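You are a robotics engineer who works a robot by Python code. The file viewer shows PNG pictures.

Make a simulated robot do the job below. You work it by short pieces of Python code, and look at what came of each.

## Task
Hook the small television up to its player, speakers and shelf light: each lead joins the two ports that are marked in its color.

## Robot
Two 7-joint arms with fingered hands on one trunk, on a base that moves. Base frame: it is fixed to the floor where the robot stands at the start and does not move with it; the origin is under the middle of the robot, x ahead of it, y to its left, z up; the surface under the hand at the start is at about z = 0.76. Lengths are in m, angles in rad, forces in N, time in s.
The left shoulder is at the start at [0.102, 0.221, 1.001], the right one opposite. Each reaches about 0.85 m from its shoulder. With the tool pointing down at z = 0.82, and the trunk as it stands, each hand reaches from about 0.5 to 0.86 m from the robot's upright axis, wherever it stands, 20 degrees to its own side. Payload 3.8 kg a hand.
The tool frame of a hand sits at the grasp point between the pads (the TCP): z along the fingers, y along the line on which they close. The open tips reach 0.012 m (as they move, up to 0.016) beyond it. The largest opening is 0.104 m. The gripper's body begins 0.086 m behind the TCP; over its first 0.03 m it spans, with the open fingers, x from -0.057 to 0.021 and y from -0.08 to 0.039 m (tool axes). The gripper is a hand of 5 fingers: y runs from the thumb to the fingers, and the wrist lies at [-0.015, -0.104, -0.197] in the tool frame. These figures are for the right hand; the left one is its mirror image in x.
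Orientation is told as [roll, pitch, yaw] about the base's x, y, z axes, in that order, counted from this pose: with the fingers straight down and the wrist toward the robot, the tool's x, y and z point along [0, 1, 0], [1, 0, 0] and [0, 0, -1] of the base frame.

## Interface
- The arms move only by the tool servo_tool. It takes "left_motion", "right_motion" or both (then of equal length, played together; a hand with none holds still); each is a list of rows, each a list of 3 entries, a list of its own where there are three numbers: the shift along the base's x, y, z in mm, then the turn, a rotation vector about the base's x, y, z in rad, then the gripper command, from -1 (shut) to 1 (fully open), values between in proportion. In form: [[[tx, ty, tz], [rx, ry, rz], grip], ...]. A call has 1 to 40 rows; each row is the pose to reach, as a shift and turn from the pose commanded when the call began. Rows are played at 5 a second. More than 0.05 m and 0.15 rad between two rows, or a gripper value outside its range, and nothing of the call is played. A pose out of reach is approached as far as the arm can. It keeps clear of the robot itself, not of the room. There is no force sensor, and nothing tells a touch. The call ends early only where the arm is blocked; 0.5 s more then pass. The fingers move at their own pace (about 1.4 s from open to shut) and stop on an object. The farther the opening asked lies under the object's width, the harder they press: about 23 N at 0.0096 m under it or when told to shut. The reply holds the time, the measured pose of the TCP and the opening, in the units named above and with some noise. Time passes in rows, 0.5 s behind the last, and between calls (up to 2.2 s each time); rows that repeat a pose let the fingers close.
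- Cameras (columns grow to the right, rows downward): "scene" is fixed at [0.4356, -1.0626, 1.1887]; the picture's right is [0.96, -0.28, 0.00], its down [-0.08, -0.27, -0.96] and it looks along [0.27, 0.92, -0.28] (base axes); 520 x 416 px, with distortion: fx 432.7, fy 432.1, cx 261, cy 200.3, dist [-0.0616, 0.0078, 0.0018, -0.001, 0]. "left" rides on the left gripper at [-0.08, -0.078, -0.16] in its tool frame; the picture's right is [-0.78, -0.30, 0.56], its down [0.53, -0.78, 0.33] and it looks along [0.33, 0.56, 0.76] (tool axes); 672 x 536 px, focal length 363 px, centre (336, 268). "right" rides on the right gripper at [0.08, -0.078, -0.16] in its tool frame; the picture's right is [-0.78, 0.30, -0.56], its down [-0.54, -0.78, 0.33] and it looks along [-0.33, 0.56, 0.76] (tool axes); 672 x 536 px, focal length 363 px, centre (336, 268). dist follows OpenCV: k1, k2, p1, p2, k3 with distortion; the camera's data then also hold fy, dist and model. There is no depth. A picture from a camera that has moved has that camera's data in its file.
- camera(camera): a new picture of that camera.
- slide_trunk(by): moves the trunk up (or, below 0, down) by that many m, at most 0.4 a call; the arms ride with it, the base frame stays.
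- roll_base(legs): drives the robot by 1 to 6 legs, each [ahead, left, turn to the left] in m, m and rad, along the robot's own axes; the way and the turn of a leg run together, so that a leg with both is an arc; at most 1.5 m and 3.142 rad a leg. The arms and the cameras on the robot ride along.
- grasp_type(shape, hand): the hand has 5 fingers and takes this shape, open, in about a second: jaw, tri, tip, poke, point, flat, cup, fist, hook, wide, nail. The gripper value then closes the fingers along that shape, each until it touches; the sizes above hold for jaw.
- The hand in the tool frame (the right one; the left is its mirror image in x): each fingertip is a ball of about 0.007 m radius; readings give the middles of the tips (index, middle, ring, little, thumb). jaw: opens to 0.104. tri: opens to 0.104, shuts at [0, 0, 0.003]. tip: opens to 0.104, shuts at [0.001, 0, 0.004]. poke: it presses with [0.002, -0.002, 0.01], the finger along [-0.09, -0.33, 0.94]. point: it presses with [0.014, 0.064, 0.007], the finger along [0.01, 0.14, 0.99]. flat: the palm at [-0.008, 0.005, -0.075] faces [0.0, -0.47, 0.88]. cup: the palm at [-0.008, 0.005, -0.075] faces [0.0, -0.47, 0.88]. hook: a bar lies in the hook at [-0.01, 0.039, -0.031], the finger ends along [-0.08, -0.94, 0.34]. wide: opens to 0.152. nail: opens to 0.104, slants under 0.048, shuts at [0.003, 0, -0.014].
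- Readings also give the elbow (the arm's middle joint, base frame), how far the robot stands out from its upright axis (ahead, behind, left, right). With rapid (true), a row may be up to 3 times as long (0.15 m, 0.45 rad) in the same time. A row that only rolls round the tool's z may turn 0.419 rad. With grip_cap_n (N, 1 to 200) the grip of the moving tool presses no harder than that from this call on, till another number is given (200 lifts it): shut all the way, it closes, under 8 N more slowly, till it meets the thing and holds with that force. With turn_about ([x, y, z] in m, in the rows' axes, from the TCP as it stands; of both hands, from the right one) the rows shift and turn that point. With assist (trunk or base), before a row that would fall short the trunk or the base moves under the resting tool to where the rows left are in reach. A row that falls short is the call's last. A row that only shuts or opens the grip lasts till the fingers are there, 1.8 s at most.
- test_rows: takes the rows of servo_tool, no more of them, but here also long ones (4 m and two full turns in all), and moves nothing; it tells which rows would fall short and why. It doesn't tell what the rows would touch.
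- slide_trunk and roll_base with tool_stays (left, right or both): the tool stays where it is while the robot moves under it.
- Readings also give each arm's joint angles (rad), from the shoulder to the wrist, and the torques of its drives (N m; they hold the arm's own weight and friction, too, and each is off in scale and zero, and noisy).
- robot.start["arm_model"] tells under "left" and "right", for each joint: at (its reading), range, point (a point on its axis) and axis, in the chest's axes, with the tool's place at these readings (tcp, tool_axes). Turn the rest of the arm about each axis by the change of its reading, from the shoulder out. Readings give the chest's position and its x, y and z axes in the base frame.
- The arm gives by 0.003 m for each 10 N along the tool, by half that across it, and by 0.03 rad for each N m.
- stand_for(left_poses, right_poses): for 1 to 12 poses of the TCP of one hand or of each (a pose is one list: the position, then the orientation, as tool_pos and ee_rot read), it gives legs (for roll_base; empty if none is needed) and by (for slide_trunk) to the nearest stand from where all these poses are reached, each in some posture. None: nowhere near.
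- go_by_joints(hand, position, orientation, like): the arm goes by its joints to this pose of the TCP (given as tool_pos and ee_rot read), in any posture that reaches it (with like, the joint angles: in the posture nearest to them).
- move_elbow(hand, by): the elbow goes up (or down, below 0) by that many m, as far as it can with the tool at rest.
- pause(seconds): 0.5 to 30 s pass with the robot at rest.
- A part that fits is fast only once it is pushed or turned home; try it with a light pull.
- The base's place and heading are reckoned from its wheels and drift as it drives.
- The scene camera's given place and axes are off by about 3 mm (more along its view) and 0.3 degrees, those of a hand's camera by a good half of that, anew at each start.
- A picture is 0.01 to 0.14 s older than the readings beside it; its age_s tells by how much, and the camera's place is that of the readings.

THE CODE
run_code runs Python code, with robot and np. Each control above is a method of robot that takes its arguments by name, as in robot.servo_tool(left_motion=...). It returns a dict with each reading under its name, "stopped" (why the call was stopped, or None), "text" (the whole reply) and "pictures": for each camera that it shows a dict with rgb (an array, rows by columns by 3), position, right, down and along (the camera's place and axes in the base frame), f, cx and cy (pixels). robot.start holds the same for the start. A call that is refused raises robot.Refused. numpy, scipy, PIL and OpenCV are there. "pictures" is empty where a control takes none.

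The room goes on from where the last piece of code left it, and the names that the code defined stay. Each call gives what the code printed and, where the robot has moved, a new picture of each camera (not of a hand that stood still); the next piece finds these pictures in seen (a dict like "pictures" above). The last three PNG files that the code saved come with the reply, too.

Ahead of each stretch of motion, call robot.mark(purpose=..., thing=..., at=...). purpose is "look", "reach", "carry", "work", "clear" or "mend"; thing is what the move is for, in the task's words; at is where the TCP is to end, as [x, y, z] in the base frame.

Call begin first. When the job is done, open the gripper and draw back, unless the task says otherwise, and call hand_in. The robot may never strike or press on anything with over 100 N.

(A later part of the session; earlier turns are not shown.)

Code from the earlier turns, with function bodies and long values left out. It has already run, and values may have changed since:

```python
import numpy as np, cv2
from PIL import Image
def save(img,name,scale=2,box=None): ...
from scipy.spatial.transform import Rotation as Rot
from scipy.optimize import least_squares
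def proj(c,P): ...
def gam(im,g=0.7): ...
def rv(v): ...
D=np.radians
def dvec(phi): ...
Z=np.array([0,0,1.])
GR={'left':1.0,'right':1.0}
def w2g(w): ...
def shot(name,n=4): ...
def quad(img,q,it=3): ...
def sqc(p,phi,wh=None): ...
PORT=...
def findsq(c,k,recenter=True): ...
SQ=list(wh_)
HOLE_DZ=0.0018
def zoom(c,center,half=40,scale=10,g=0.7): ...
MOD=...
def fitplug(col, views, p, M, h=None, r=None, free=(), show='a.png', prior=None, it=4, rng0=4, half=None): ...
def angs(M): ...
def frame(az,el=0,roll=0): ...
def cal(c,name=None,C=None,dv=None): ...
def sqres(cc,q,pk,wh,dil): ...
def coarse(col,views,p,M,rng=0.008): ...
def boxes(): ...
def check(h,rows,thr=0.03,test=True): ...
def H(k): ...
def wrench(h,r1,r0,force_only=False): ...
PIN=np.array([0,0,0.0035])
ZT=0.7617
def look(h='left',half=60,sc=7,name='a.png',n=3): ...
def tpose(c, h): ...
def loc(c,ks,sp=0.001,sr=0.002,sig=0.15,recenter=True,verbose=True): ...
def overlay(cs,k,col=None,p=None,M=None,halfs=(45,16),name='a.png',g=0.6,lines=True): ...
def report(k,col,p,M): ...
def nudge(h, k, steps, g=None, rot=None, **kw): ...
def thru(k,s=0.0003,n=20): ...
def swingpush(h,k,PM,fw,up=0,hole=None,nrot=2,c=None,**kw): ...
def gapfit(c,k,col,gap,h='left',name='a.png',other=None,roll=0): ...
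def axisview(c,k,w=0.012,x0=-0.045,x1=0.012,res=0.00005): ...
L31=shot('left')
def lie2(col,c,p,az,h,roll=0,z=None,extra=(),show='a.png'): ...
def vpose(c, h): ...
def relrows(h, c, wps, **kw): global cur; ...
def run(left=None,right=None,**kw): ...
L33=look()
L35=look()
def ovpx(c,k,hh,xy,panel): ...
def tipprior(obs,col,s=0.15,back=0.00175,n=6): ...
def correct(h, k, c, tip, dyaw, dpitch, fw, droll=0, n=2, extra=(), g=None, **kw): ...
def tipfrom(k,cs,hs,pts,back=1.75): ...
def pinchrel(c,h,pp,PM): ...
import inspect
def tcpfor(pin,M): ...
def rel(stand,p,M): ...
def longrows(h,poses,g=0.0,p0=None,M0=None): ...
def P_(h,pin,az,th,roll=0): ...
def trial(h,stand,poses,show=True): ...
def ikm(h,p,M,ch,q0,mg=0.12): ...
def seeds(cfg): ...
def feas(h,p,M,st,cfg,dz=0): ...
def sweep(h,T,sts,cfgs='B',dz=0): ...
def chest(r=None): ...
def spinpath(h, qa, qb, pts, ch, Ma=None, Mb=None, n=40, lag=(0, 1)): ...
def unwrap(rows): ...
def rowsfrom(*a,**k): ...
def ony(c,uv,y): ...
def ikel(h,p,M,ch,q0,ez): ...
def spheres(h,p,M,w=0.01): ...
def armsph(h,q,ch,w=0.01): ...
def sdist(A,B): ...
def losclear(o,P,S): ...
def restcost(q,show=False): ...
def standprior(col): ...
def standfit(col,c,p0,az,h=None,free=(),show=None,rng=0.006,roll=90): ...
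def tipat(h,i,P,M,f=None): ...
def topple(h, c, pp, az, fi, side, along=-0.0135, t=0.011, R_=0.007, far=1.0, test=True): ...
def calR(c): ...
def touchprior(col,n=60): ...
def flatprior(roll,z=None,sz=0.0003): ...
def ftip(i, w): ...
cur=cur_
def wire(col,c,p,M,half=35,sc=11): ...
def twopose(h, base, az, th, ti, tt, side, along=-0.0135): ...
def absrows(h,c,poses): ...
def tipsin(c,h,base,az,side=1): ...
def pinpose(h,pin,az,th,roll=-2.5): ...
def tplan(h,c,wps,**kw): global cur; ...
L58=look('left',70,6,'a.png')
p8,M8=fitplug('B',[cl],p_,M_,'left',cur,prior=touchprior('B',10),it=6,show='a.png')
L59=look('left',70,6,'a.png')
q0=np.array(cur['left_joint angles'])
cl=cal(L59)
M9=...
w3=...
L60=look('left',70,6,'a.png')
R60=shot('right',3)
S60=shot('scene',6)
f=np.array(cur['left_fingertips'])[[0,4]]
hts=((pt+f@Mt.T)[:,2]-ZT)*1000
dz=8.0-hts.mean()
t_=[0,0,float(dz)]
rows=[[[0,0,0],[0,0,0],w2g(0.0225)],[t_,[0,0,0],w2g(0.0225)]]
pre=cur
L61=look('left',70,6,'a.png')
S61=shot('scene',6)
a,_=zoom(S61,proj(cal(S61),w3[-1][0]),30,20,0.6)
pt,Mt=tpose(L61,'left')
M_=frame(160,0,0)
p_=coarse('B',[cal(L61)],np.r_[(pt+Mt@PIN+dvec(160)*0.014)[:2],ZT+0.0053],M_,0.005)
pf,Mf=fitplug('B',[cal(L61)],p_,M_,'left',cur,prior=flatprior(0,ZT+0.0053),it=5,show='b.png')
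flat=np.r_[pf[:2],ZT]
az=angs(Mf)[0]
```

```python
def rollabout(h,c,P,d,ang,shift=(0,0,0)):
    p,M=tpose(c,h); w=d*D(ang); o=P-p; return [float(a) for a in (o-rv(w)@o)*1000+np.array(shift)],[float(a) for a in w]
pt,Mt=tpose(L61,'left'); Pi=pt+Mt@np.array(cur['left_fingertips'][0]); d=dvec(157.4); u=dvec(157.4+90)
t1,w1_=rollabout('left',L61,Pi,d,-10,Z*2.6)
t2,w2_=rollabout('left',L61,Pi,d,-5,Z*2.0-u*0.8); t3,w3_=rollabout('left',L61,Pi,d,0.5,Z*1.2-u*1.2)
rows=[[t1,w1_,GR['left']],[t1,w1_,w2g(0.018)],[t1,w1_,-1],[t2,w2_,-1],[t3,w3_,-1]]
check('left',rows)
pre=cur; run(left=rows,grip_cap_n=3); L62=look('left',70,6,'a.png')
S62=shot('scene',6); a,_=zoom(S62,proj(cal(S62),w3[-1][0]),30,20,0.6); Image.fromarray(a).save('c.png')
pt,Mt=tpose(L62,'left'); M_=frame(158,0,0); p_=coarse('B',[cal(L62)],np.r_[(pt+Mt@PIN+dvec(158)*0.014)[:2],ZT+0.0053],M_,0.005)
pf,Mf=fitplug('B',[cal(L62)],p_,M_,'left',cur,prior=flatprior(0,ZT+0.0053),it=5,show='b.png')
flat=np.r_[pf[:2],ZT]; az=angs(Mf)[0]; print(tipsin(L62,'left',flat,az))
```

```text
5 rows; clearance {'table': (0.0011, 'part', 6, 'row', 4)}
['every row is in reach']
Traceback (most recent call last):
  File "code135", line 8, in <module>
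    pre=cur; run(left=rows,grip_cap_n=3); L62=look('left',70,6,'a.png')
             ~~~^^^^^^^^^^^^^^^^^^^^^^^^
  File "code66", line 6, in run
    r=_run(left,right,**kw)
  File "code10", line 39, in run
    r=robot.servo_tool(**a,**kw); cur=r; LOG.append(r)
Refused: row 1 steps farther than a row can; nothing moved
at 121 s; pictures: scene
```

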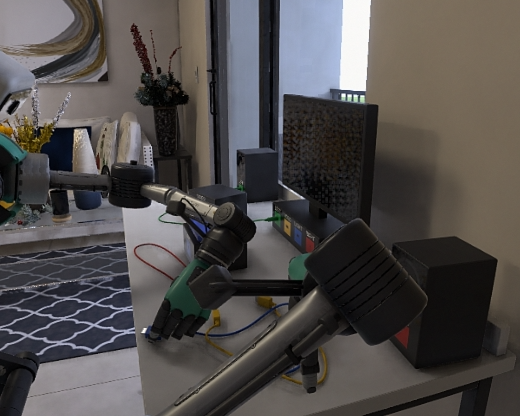

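```python
t0,w0_=rollabout('left',L61,Pi,d,-5,Z*2.4)
rows=[[t0,w0_,GR['left']],[t1,w1_,GR['left']],[t1,w1_,w2g(0.018)],[t1,w1_,-1],[t2,w2_,-1],[t3,w3_,-1]]
pre=cur; run(left=rows,grip_cap_n=3); L62=look('left',70,6,'a.png')
S62=shot('scene',6); a,_=zoom(S62,proj(cal(S62),w3[-1][0]),30,20,0.6); Image.fromarray(a).save('c.png')
pt,Mt=tpose(L62,'left'); M_=frame(158,0,0); p_=coarse('B',[cal(L62)],np.r_[(pt+Mt@PIN+dvec(158)*0.014)[:2],ZT+0.0053],M_,0.005)
pf,Mf=fitplug('B',[cal(L62)],p_,M_,'left',cur,prior=flatprior(0,ZT+0.0053),it=5,show='b.png')
flat=np.r_[pf[:2],ZT]; az=angs(Mf)[0]; print(tipsin(L62,'left',flat,az))
```

```text
t 123.1 stopped None
left [ 0.4433 -0.4105  0.7716] [-0.569  0.038 -1.979] w 0.0213 q [ 1.71  0.3  -1.5   1.4  -0.96  1.52  2.44] tau [13.64 -0.23  7.16  0.31  0.61  0.18 -0.02]
["left joints allow a turn about the tool's z of: [0.873, -0.524]"]
 meas-cmd [-0.2  1.7  0.6  5.4  2.7  3. ]
plug [ 0.4277 -0.4029  0.767 ] az 154.4 el -0.1 roll -0.0 n [137] med res 0.01 px sd mm [0.05 0.06 0.06] deg [0.2 0.2 0.3] {}
[[-14.   14.9   7.4]
 [-15.2 -15.6   8.9]]
at 123 s; pictures: scene, a.png, c.png, b.png
```

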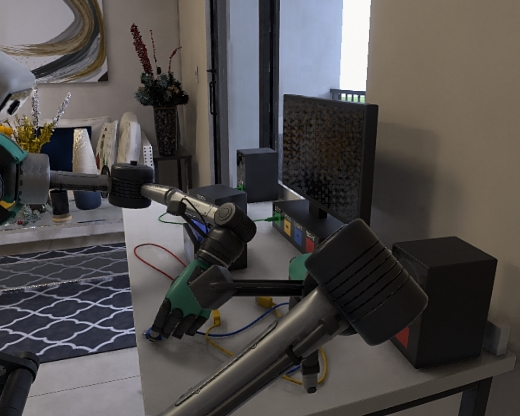

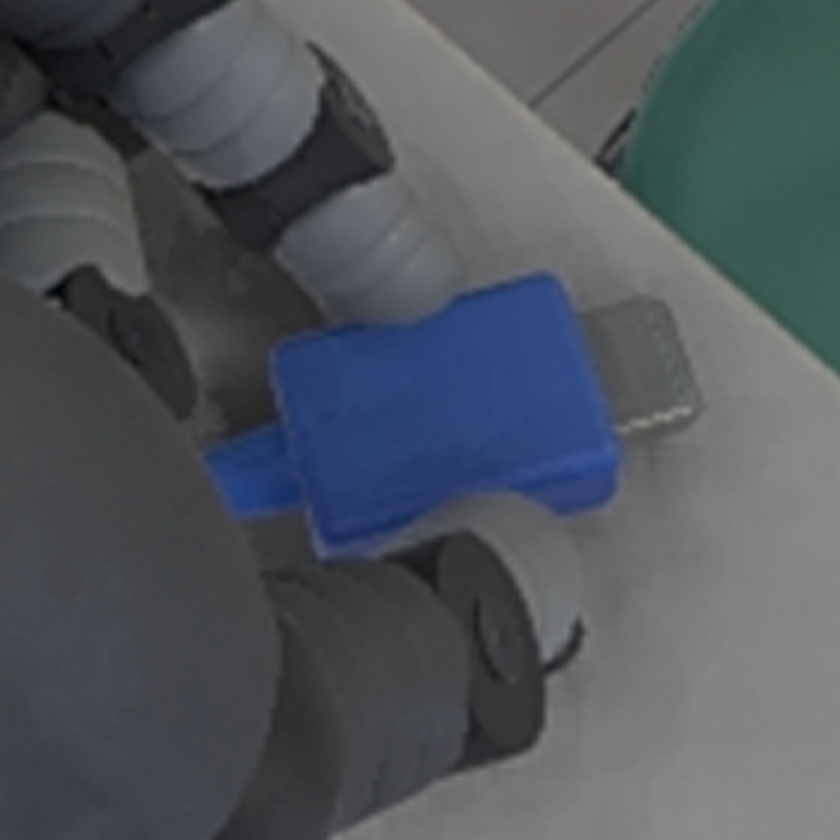

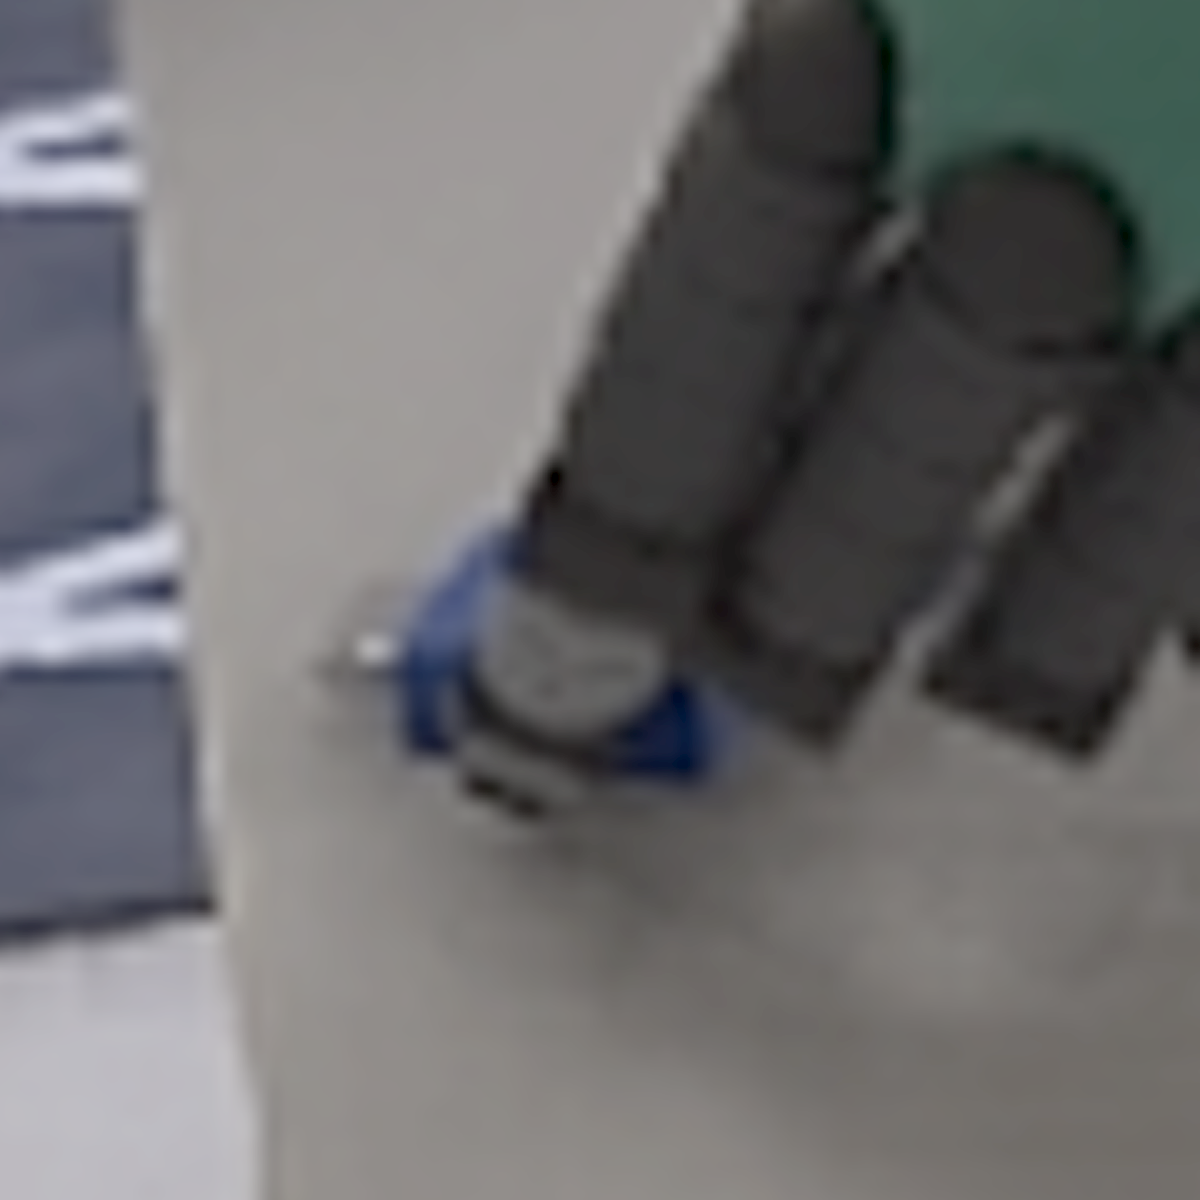

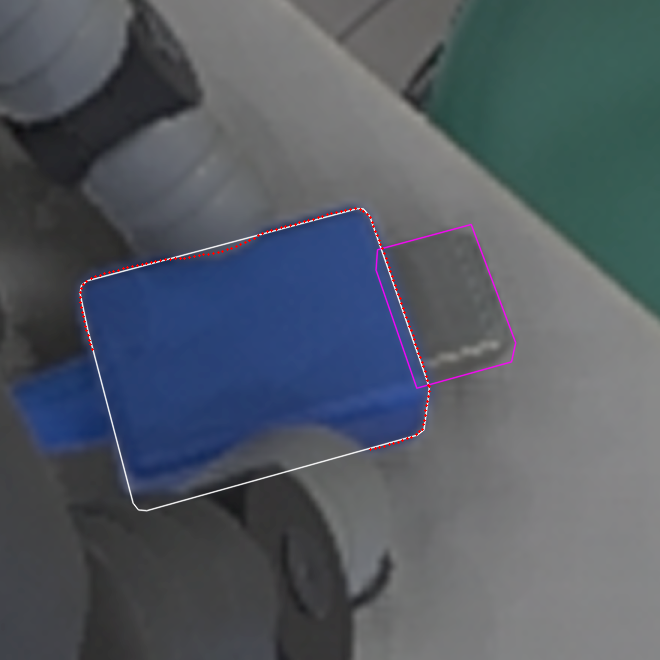

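```python
run(left=[[[0,0,0],[0,0,0],-1]],grip_cap_n=10); L63=look('left',70,6,'a.png',n=4)
pf,Mf=fitplug('B',[cal(L63)],pf,Mf,'left',cur,prior=flatprior(0,ZT+0.0053),it=4,show=None)
pt,Mt=tpose(L63,'left'); PT=Mt.T@(pf-pt); MT=Mt.T@Mf; REF=L63; print(PT*1000,MT.round(3)); print(tipsin(L63,'left',np.r_[pf[:2],ZT],angs(Mf)[0]))
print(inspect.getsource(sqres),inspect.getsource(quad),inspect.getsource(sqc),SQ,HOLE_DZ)
PORT['light'][0]=np.array([0.534,-0.128,0.798])
for c in(L31,L33,L35):
    cc=cal(c); print(proj(cc,sqc(*PORT['light'])).round(1))
a,T=zoom(L31,(630,280),50,8); cv2.polylines(a,[np.round(T(proj(cal(L31),sqc(*PORT['light'])))).astype(np.int32)],True,(255,255,0),1); Image.fromarray(a).save('b.png')
for uv in[(345,2),(600,20)]: print(ony(cal(L59),uv,-0.89))
```

```text
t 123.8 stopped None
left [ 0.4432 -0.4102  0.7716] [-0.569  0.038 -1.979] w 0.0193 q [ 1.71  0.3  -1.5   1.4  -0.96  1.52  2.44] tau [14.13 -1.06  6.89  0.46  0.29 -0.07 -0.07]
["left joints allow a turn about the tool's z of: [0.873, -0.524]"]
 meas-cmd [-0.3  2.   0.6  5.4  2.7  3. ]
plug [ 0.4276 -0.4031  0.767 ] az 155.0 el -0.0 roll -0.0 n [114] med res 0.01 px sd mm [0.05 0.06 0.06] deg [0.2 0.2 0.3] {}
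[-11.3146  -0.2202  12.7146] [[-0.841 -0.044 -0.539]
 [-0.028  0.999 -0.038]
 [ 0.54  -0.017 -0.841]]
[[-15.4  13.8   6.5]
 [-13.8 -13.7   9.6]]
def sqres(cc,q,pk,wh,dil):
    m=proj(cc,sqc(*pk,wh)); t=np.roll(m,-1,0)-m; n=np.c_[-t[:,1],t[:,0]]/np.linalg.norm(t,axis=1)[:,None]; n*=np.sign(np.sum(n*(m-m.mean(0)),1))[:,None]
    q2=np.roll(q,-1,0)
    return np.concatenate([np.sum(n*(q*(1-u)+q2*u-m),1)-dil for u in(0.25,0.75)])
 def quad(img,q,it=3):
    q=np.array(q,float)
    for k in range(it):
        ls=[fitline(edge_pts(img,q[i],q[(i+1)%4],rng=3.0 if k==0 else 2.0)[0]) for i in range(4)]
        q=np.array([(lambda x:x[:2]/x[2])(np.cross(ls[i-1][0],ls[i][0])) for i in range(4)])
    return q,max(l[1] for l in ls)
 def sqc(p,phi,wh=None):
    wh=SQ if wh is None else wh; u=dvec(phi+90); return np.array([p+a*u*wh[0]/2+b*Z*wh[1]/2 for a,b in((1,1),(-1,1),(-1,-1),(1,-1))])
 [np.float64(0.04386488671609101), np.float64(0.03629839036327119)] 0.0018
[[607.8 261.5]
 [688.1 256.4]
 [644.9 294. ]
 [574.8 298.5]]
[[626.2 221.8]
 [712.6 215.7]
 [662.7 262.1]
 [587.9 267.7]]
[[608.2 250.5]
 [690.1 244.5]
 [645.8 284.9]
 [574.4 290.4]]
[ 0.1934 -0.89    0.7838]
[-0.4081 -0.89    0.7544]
at 124 s; pictures: scene, a.png, b.png
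```

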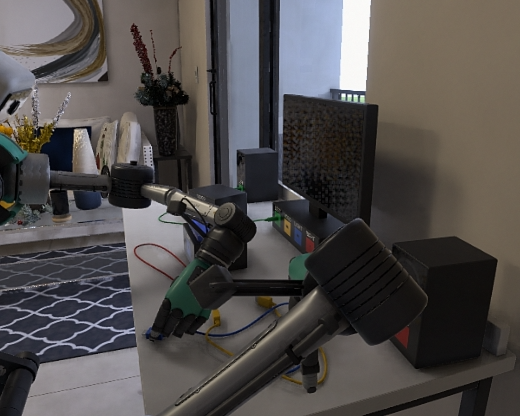

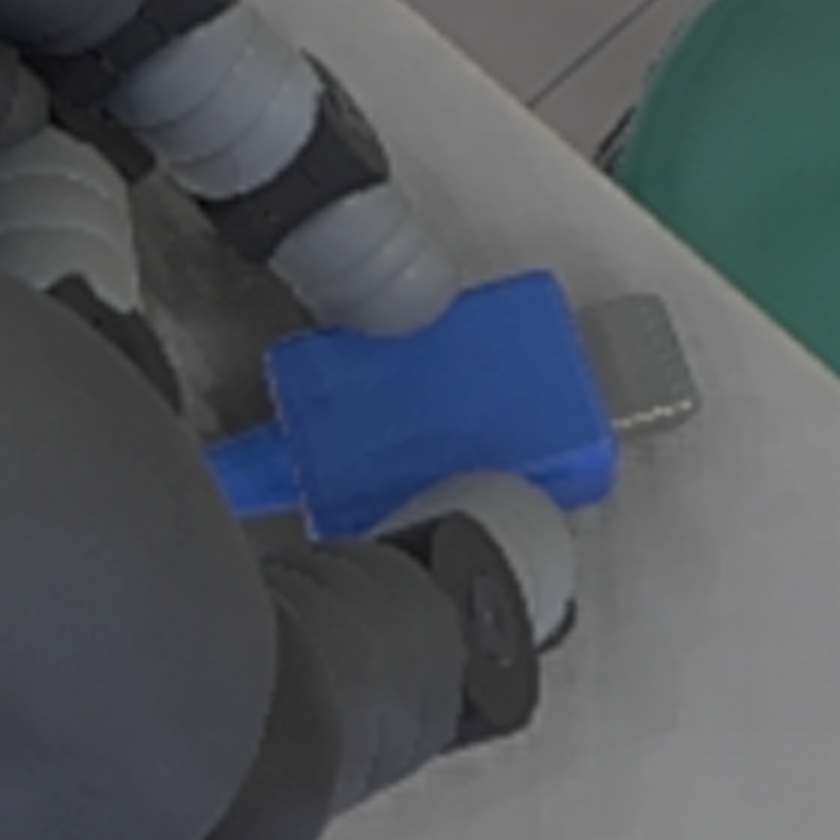

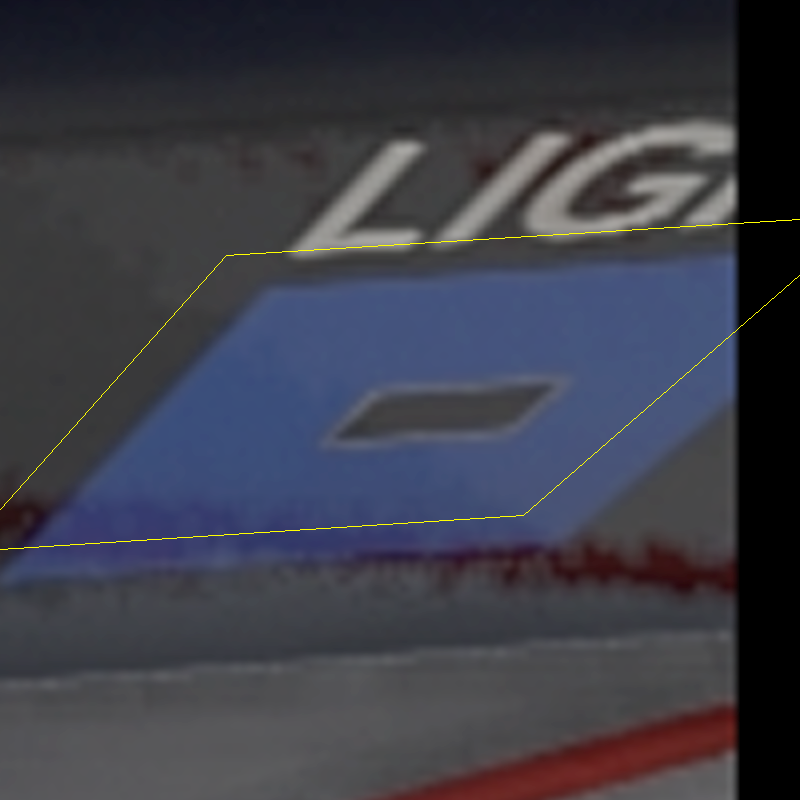

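```python
cc=cal(L31); zp=lambda xy:(np.array(xy)+0.5)/8-0.5+[580,230]
def f(x):
    q=sqc(np.r_[x[:2],0.798],x[2]); P=np.array([q[0],q[3],q[2],np.r_[x[:2],0.7998]]); return (proj(cc,P)-[zp(a) for a in[(268,290),(0,585),(555,548),(447,412)]]).ravel()
s=least_squares(f,[0.534,-0.128,2.7],x_scale=[1e-3,1e-3,1]); print(s.x,s.fun.round(2))
PORT['light']=[np.r_[s.x[:2],0.798],2.7]
def toolat(k,gap,left=0,up=0,col='B',pitch=0):
    # tool pose that holds the plug (PT,MT) square to port k with its tip `gap` before the face
    Mp=frame(PORT[k][1],pitch,0); M=Mp@MT.T
    return H(k)+left*dvec(PORT[k][1]+90)+up*Z-dvec(PORT[k][1])*gap-Mp[:,0]*MOD[col]['pin']-M@PT,M
pt,Mt=tpose(L63,'left'); q0=np.array(cur['left_joint angles'])
pl=toolat('light',0.018); q3,e3=ikm('left',*pl,chest(),np.array([2.2,0.8,-1.9,2.2,-2,1.85,0]),0.02); print(pl[0],q3.round(2),e3)
pts=[pt,pt+[-0.002,0.002,0.025],(0.432,-0.37,0.845),(0.435,-0.28,0.865),(0.445,-0.19,0.845),(0.463,-0.143,0.815),pl[0]]
path2=spinpath('left',q0,q3,pts,chest(),Mt,pl[1],lag=(0.05,0.93))
rows=rowsfrom('left',path2,-1.0,vmax=0.025,wmax=0.11,start=(pt,Mt)); check('left',rows)
for p,M in path2[::4]: print(p.round(3),'plug az %.0f el %.0f roll %.0f'%angs(M@MT))
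print(robot.test_rows(left_motion=unwrap(longrows('left',path2[3::4]+[toolat('light',-0.011)],-1)))['text'].split('\n')[0][:200])
```

```text
[ 0.531  -0.1294  3.12  ] [ 0.24  0.17 -0.3   0.04  0.78 -0.33 -0.7   0.07]
[ 0.4877 -0.1315  0.8044] [ 2.28  0.93 -2.07  2.46 -2.06  1.93  0.18] 1.8432846911367845e-07
31 rows; clearance {'table': (0.0086, 'part', 6, 'row', 0)}
['left hand would fall short: row 29 (row 29: joint 4 at its end (1 is at the shoulder); short by 0.012 m and 0.105 rad; another posture of the arm reaches the last pose; with assist the robot looks for a place from which the rows are in reach)']
[ 0.442 -0.41   0.781] plug az 155 el -0 roll -0
[ 0.438 -0.401  0.815] plug az 142 el -9 roll -4
[ 0.432 -0.375  0.842] plug az 123 el -15 roll -12
[ 0.432 -0.344  0.855] plug az 103 el -17 roll -20
[ 0.434 -0.307  0.863] plug az 83 el -14 roll -25
[ 0.436 -0.271  0.865] plug az 65 el -9 roll -26
[ 0.439 -0.235  0.859] plug az 48 el -4 roll -23
[ 0.443 -0.2    0.849] plug az 32 el 0 roll -18
[ 0.45  -0.168  0.833] plug az 17 el 1 roll -9
[ 0.464 -0.142  0.814] plug az 3 el 0 roll -0
left hand would fall short: row 9 (row 9: joint 4 at its end (1 is at the shoulder); short by 0.007 m and 0.052 rad; another posture of the arm reaches the last pose; with assist the robot looks for a
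at 124 s; pictures: scene
```

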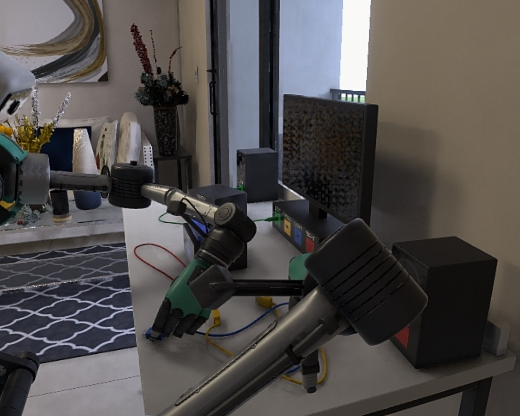

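```python
pl=toolat('light',0.013); q3,e3=ikm('left',*pl,chest(),q3,0.02)
pts=[pt,pt+[-0.002,0.002,0.025],(0.434,-0.37,0.845),(0.445,-0.28,0.865),(0.465,-0.2,0.85),(0.482,-0.15,0.82),pl[0]]
path2=spinpath('left',q0,q3,pts,chest(),Mt,pl[1],lag=(0.05,1.0))
rows=rowsfrom('left',path2,-1.0,vmax=0.025,wmax=0.115,start=(pt,Mt)); check('left',rows)
for p,M in path2[23::4]: print(p.round(3),'plug az %.0f el %.0f roll %.0f'%angs(M@MT),'tip',(p+M@(PT+MT[:,0]*0.009)).round(3))
print(robot.test_rows(left_motion=unwrap(longrows('left',path2[3::4]+[toolat('light',-0.011)],-1)))['text'].split('\n')[0][:200])
```

```text
29 rows; clearance {'light': (0.0274, 'part', 6, 'row', 28), 'table': (0.0085, 'part', 6, 'row', 0)}
['every row is in reach']
[ 0.451 -0.25   0.862] plug az 59 el -7 roll -26 tip [ 0.465 -0.23   0.855]
[ 0.46  -0.216  0.855] plug az 44 el -3 roll -22 tip [ 0.48  -0.2    0.849]
[ 0.469 -0.185  0.844] plug az 29 el 1 roll -16 tip [ 0.492 -0.174  0.839]
[ 0.479 -0.156  0.825] plug az 16 el 1 roll -8 tip [ 0.504 -0.15   0.821]
[ 0.493 -0.131  0.804] plug az 3 el -0 roll 0 tip [ 0.518 -0.13   0.8  ]
every row is in reach
at 124 s; pictures: scene
```

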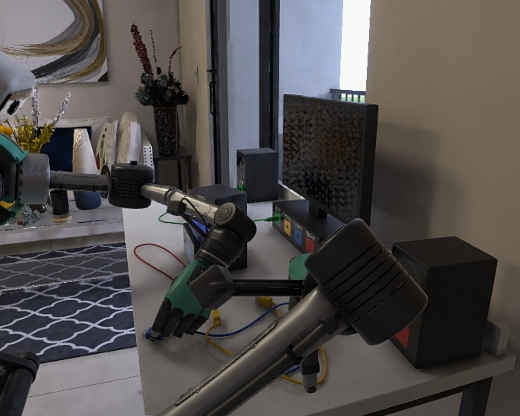

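```python
robot.mark(purpose='carry',thing='blue lead, first plug, to the shelf light',at=[float(x) for x in pl[0]])
run(left=rows); k='light'; L64=look('left',70,6,'a.png',n=4); R64=shot('right',4); save(gam(R64['rgb'],0.6),'c.png',3,(30,0,440,420))
S64=shot('scene',8); a,_=zoom(S64,proj(cal(S64),H(k))+[5,20],70,9,0.6); Image.fromarray(a).save('b.png')
```

```text
t 130.2 stopped None
left [ 0.4917 -0.1312  0.8032] [-0.56   0.039  1.647] w 0.0154 q [ 2.49  0.84 -2.25  2.45 -1.96  1.79  0.23] tau [ 8.63 -3.31  5.41 -1.49 -0.53  0.82  0.08]
["left joints allow a turn about the tool's z of: [0.175, -3.491]"]
 meas-cmd [-2.   2.4 -0.6 -5.3  4.6  3.1]
at 131 s; pictures: scene, left, a.png, c.png, b.png
```

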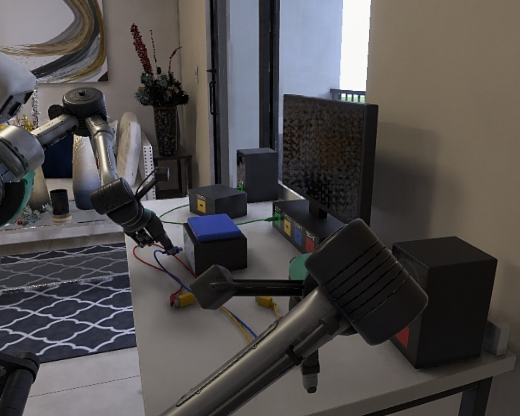

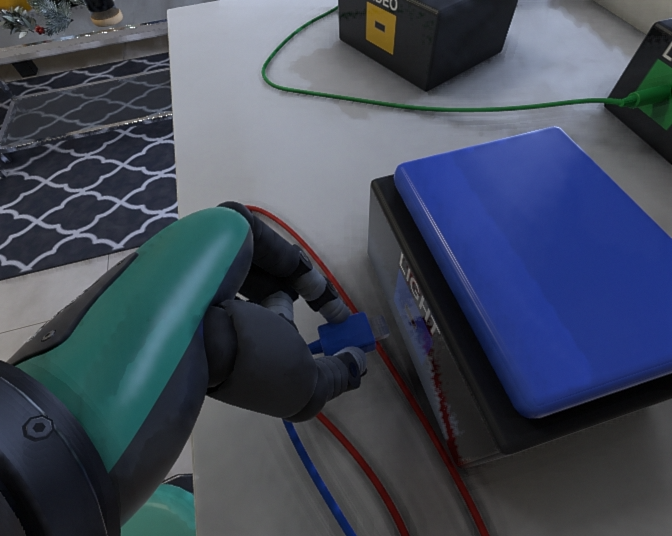

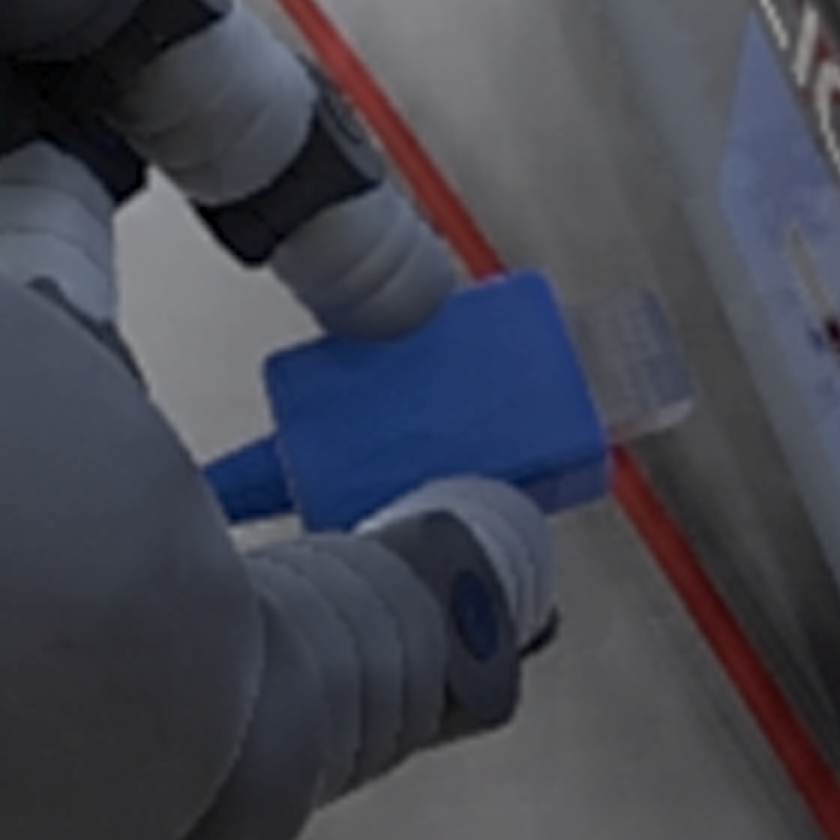

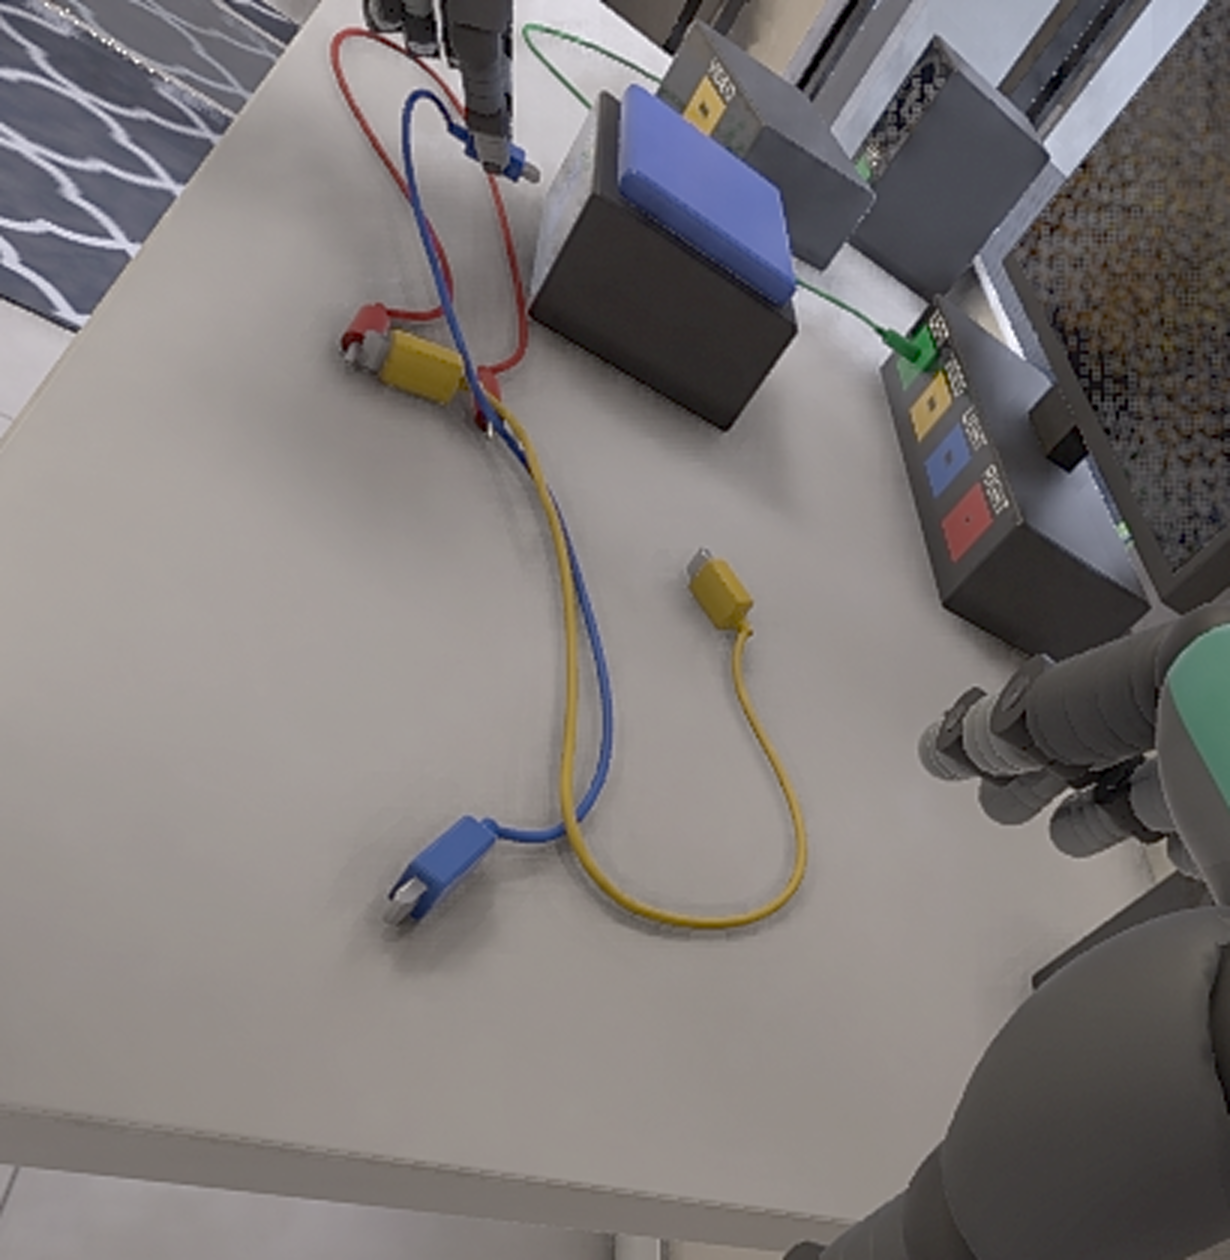

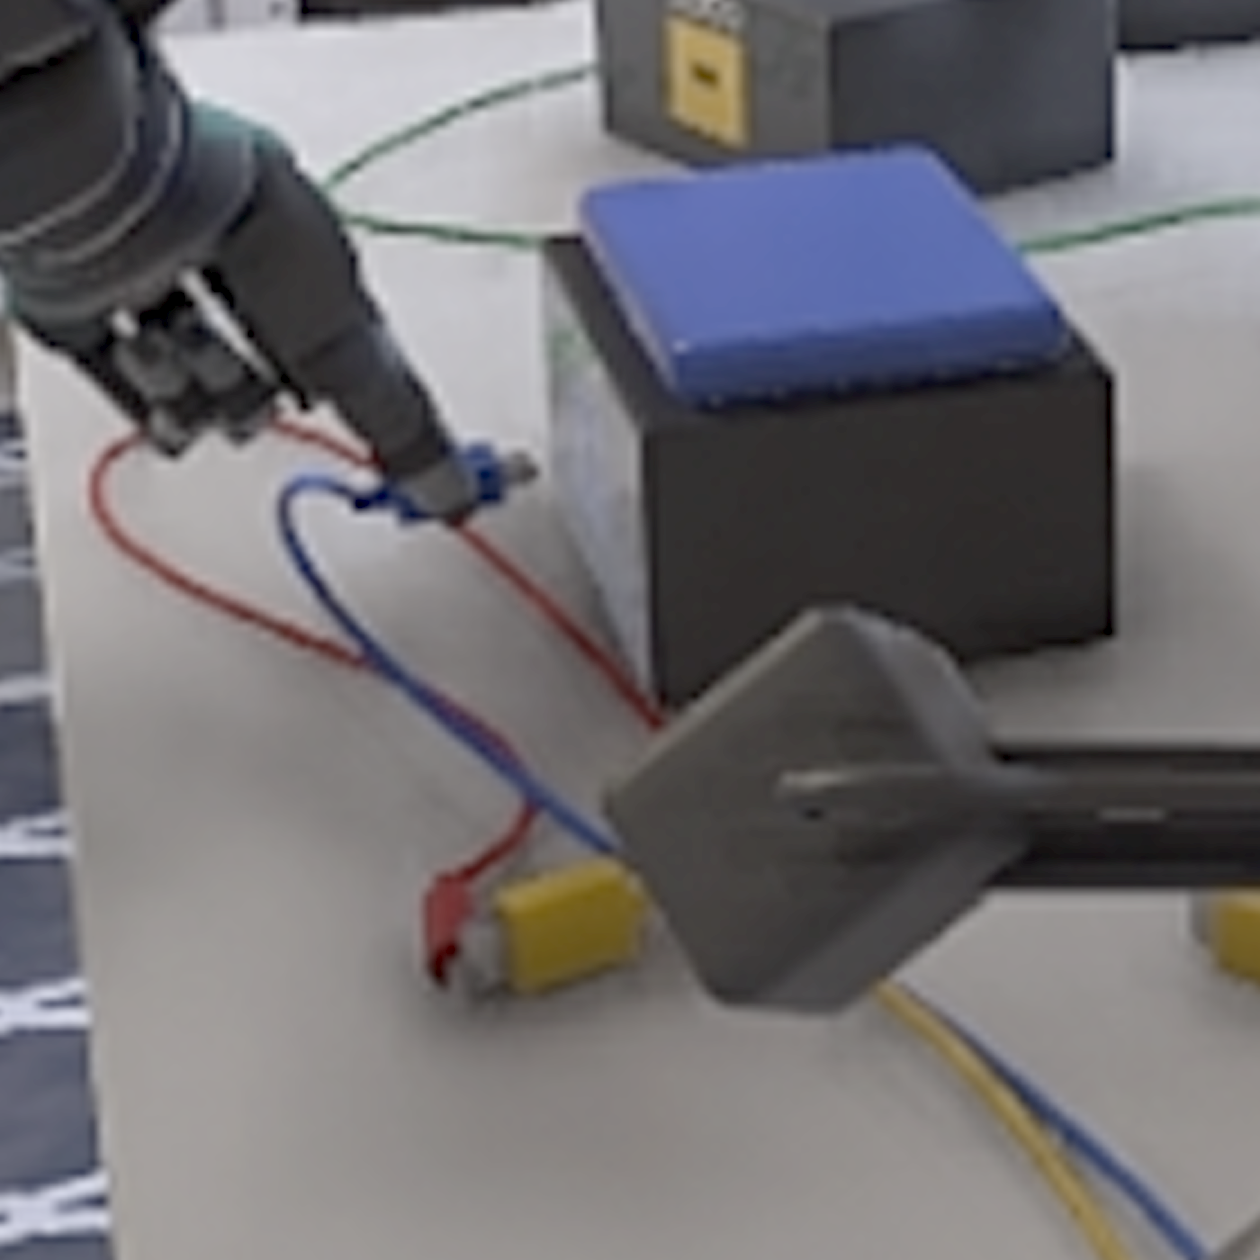

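```python
cl=cal(L64); pt,Mt=tpose(L64,'left')
pp,PM=fitplug('B',[cl],pt+Mt@PT,Mt@MT,'left',cur,show=None,prior=lambda p,M:np.r_[np.tile(Rot.from_matrix((Mt@MT).T@M).as_rotvec()/D(1.5),20),[(np.linalg.norm(p-cl['position'])-np.linalg.norm(pt+Mt@PT-cl['position']))/0.0003]*20])
print('in hand shift',(Mt@MT).T@(pp-pt-Mt@PT)*1000); report(k,'B',pp,PM)
overlay([cl,cl],k,'B',pp,PM,halfs=(60,25),lines=False)
a,_=zoom(L64,proj(cl,H(k)),50,12,0.6); Image.fromarray(a).save('b.png'); print(proj(cl,H(k)))
```

```text
plug [ 0.5084 -0.1294  0.7972] az 3.6 el 1.1 roll 0.1 n [103] med res 0.11 px sd mm [0.04 0.1  0.1 ] deg [0.5 0.6 0.3] {}
in hand shift [ 0.4861 -0.3316 -0.0619]
tip: gap 13.64 left 1.19 up -2.47 mm; yaw 0.9 pitch 1.1 roll 0.1
[410.3467 318.765 ]
at 131 s; pictures: a.png, b.png
```

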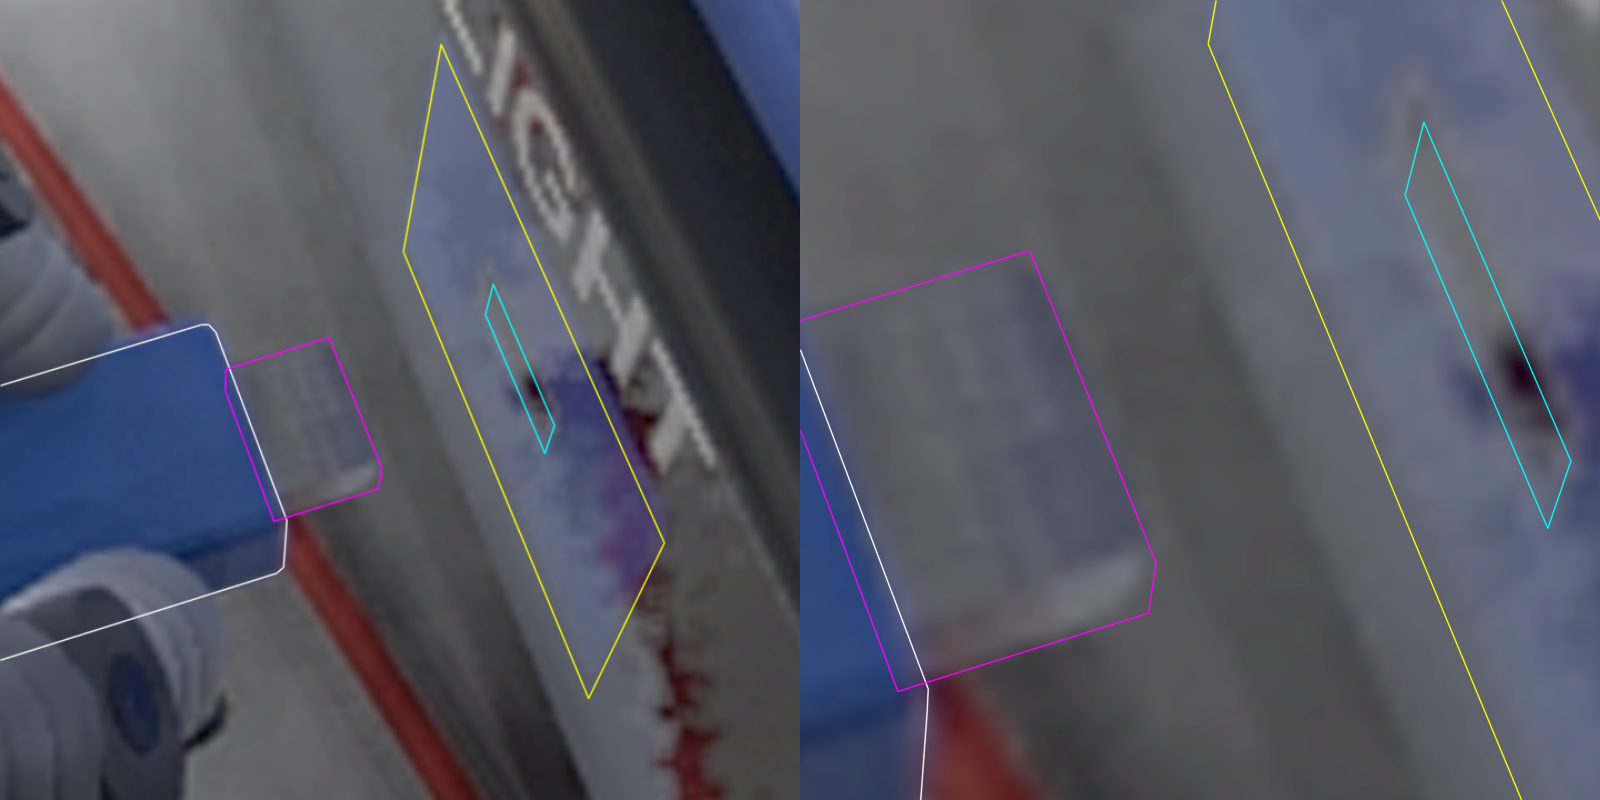

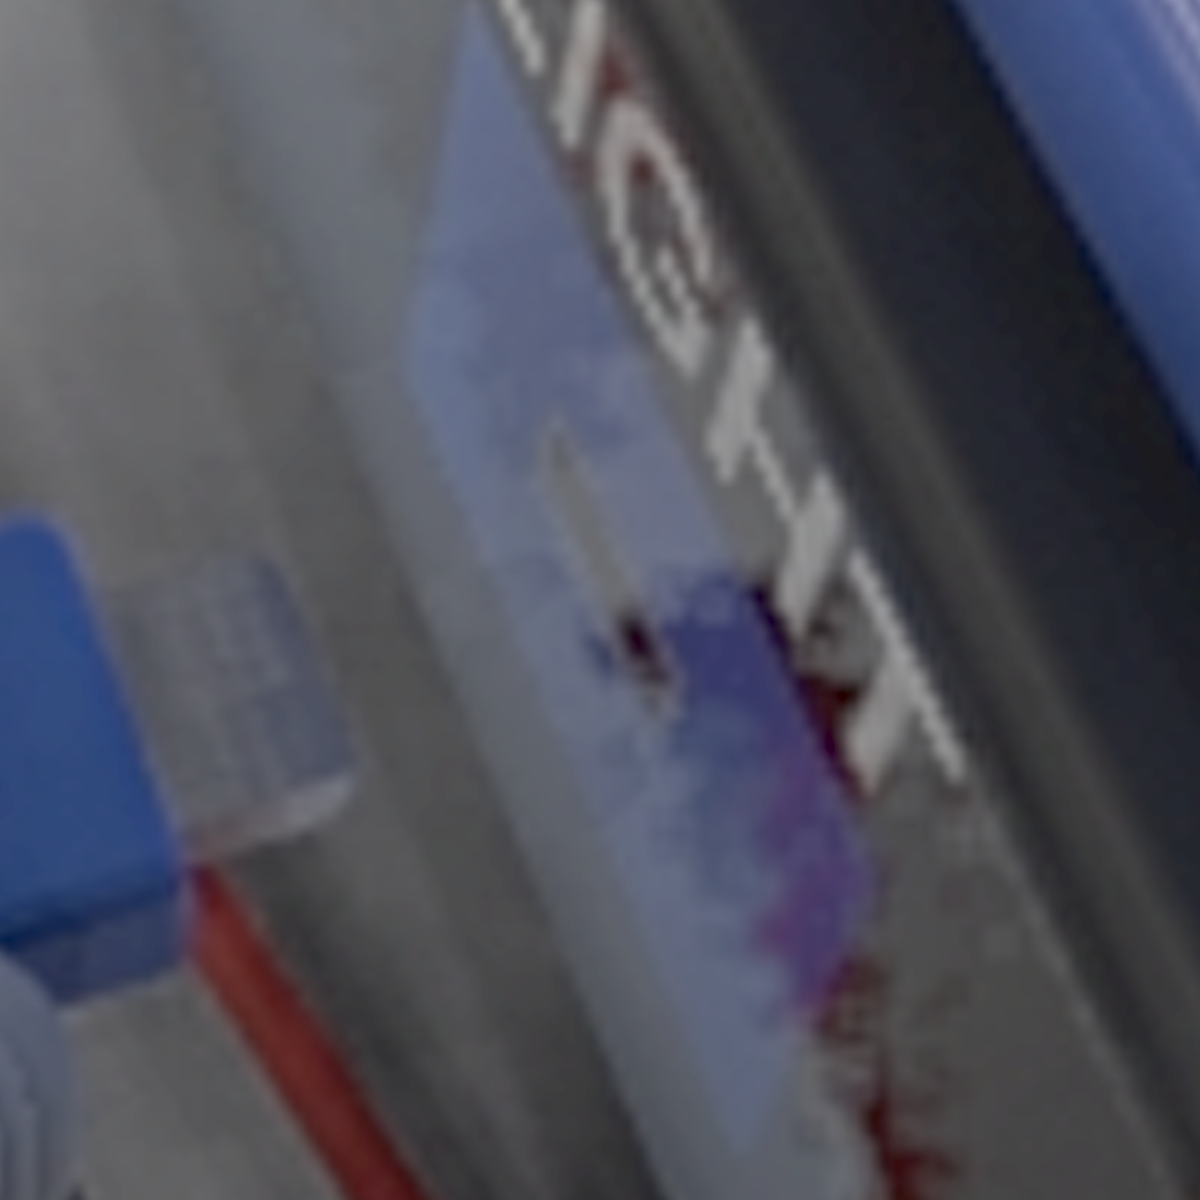

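```python
cr=loc(R64,['player','tvY','tvB','tvR'],sp=0.004,sr=0.006)
cl=loc(L64,['light','player'],sp=0.003,sr=0.004)
q,e=findsq(L64,'light',False); print(q.round(2),proj(cl,sqc(*PORT['light'])).round(2))
S64['dv']=np.zeros(6); cs_=loc(S64,['player'],sp=0.0003,sr=0.0005)
def inhand(c,cc,h='left',col='B',show=None,sd=0.0003,sa=1.5,others=()):
    pt,Mt=vpose(c,h); p0,M0=pt+Mt@PT,Mt@MT; o=cc['position']
    pp,PM=fitplug(col,[cc]+list(others),p0,M0,h,c['cur'],show=show,prior=lambda p,M:np.r_[np.tile(Rot.from_matrix(M0.T@M).as_rotvec()/D(sa),20),[(np.linalg.norm(p-o)-np.linalg.norm(p0-o))/sd]*20])
    print('in hand shift',(M0.T@(pp-p0)*1000).round(2),np.degrees(Rot.from_matrix(M0.T@PM).as_rotvec()).round(1)); return pp,PM
pp,PM=inhand(L64,cl); report(k,'B',pp,PM)
overlay([cl,cr],k,'B',pp,PM,halfs=(50,20),lines=False)
overlay([cs_],k,'B',pp,PM,halfs=(16,),lines=False,name='b.png')
```

```text
right dv [-1.  -2.  -3.2  4.7 -2.   2.1] res [-0.33 -0.14 -3.2  -0.06 -0.42 -0.05 -1.19 -0.07  0.01 -0.1   0.29 -0.09 -0.27 -0.12 -0.03  0.05  0.18 -0.04  0.06 -0.03  0.01 -0.03 -0.05 -0.05
 -0.05 -0.04 -0.08 -0.17 -0.04  0.03 -0.12 -0.07] e [np.float64(0.04), np.float64(0.05), np.float64(0.04), np.float64(0.02)]
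left dv [-0.1  2.1  0.  -4.   0.  -2.5] res [-0.15  0.09 -0.27 -0.01  0.11 -0.03  0.14  0.16  0.04  0.04  0.04  0.07 -0.06 -0.   -0.05 -0.08] e [np.float64(0.06), np.float64(0.04)]
[[398.53 267.24]
 [432.96 341.62]
 [421.54 365.45]
 [393.09 299.95]] [[398.85 267.54]
 [432.61 341.73]
 [421.29 365.81]
 [393.26 299.15]]
scene dv [-0.   0.1 -0.   0.5  0.1  0.1] res [ 0.18  0.1   0.54  0.14 -0.04  0.02 -0.43 -0.01] e [np.float64(0.12)]
plug [ 0.5079 -0.1304  0.7963] az 3.4 el 1.1 roll 0.4 n [101] med res 0.11 px sd mm [0.04 0.11 0.1 ] deg [0.5 0.6 0.3] {}
in hand shift [ 0.49 -0.31 -0.05] [ 0.1 -1.6  0.8]
tip: gap 14.14 left 0.21 up -3.32 mm; yaw 0.7 pitch 1.1 roll 0.4
at 131 s; pictures: a.png, b.png
```

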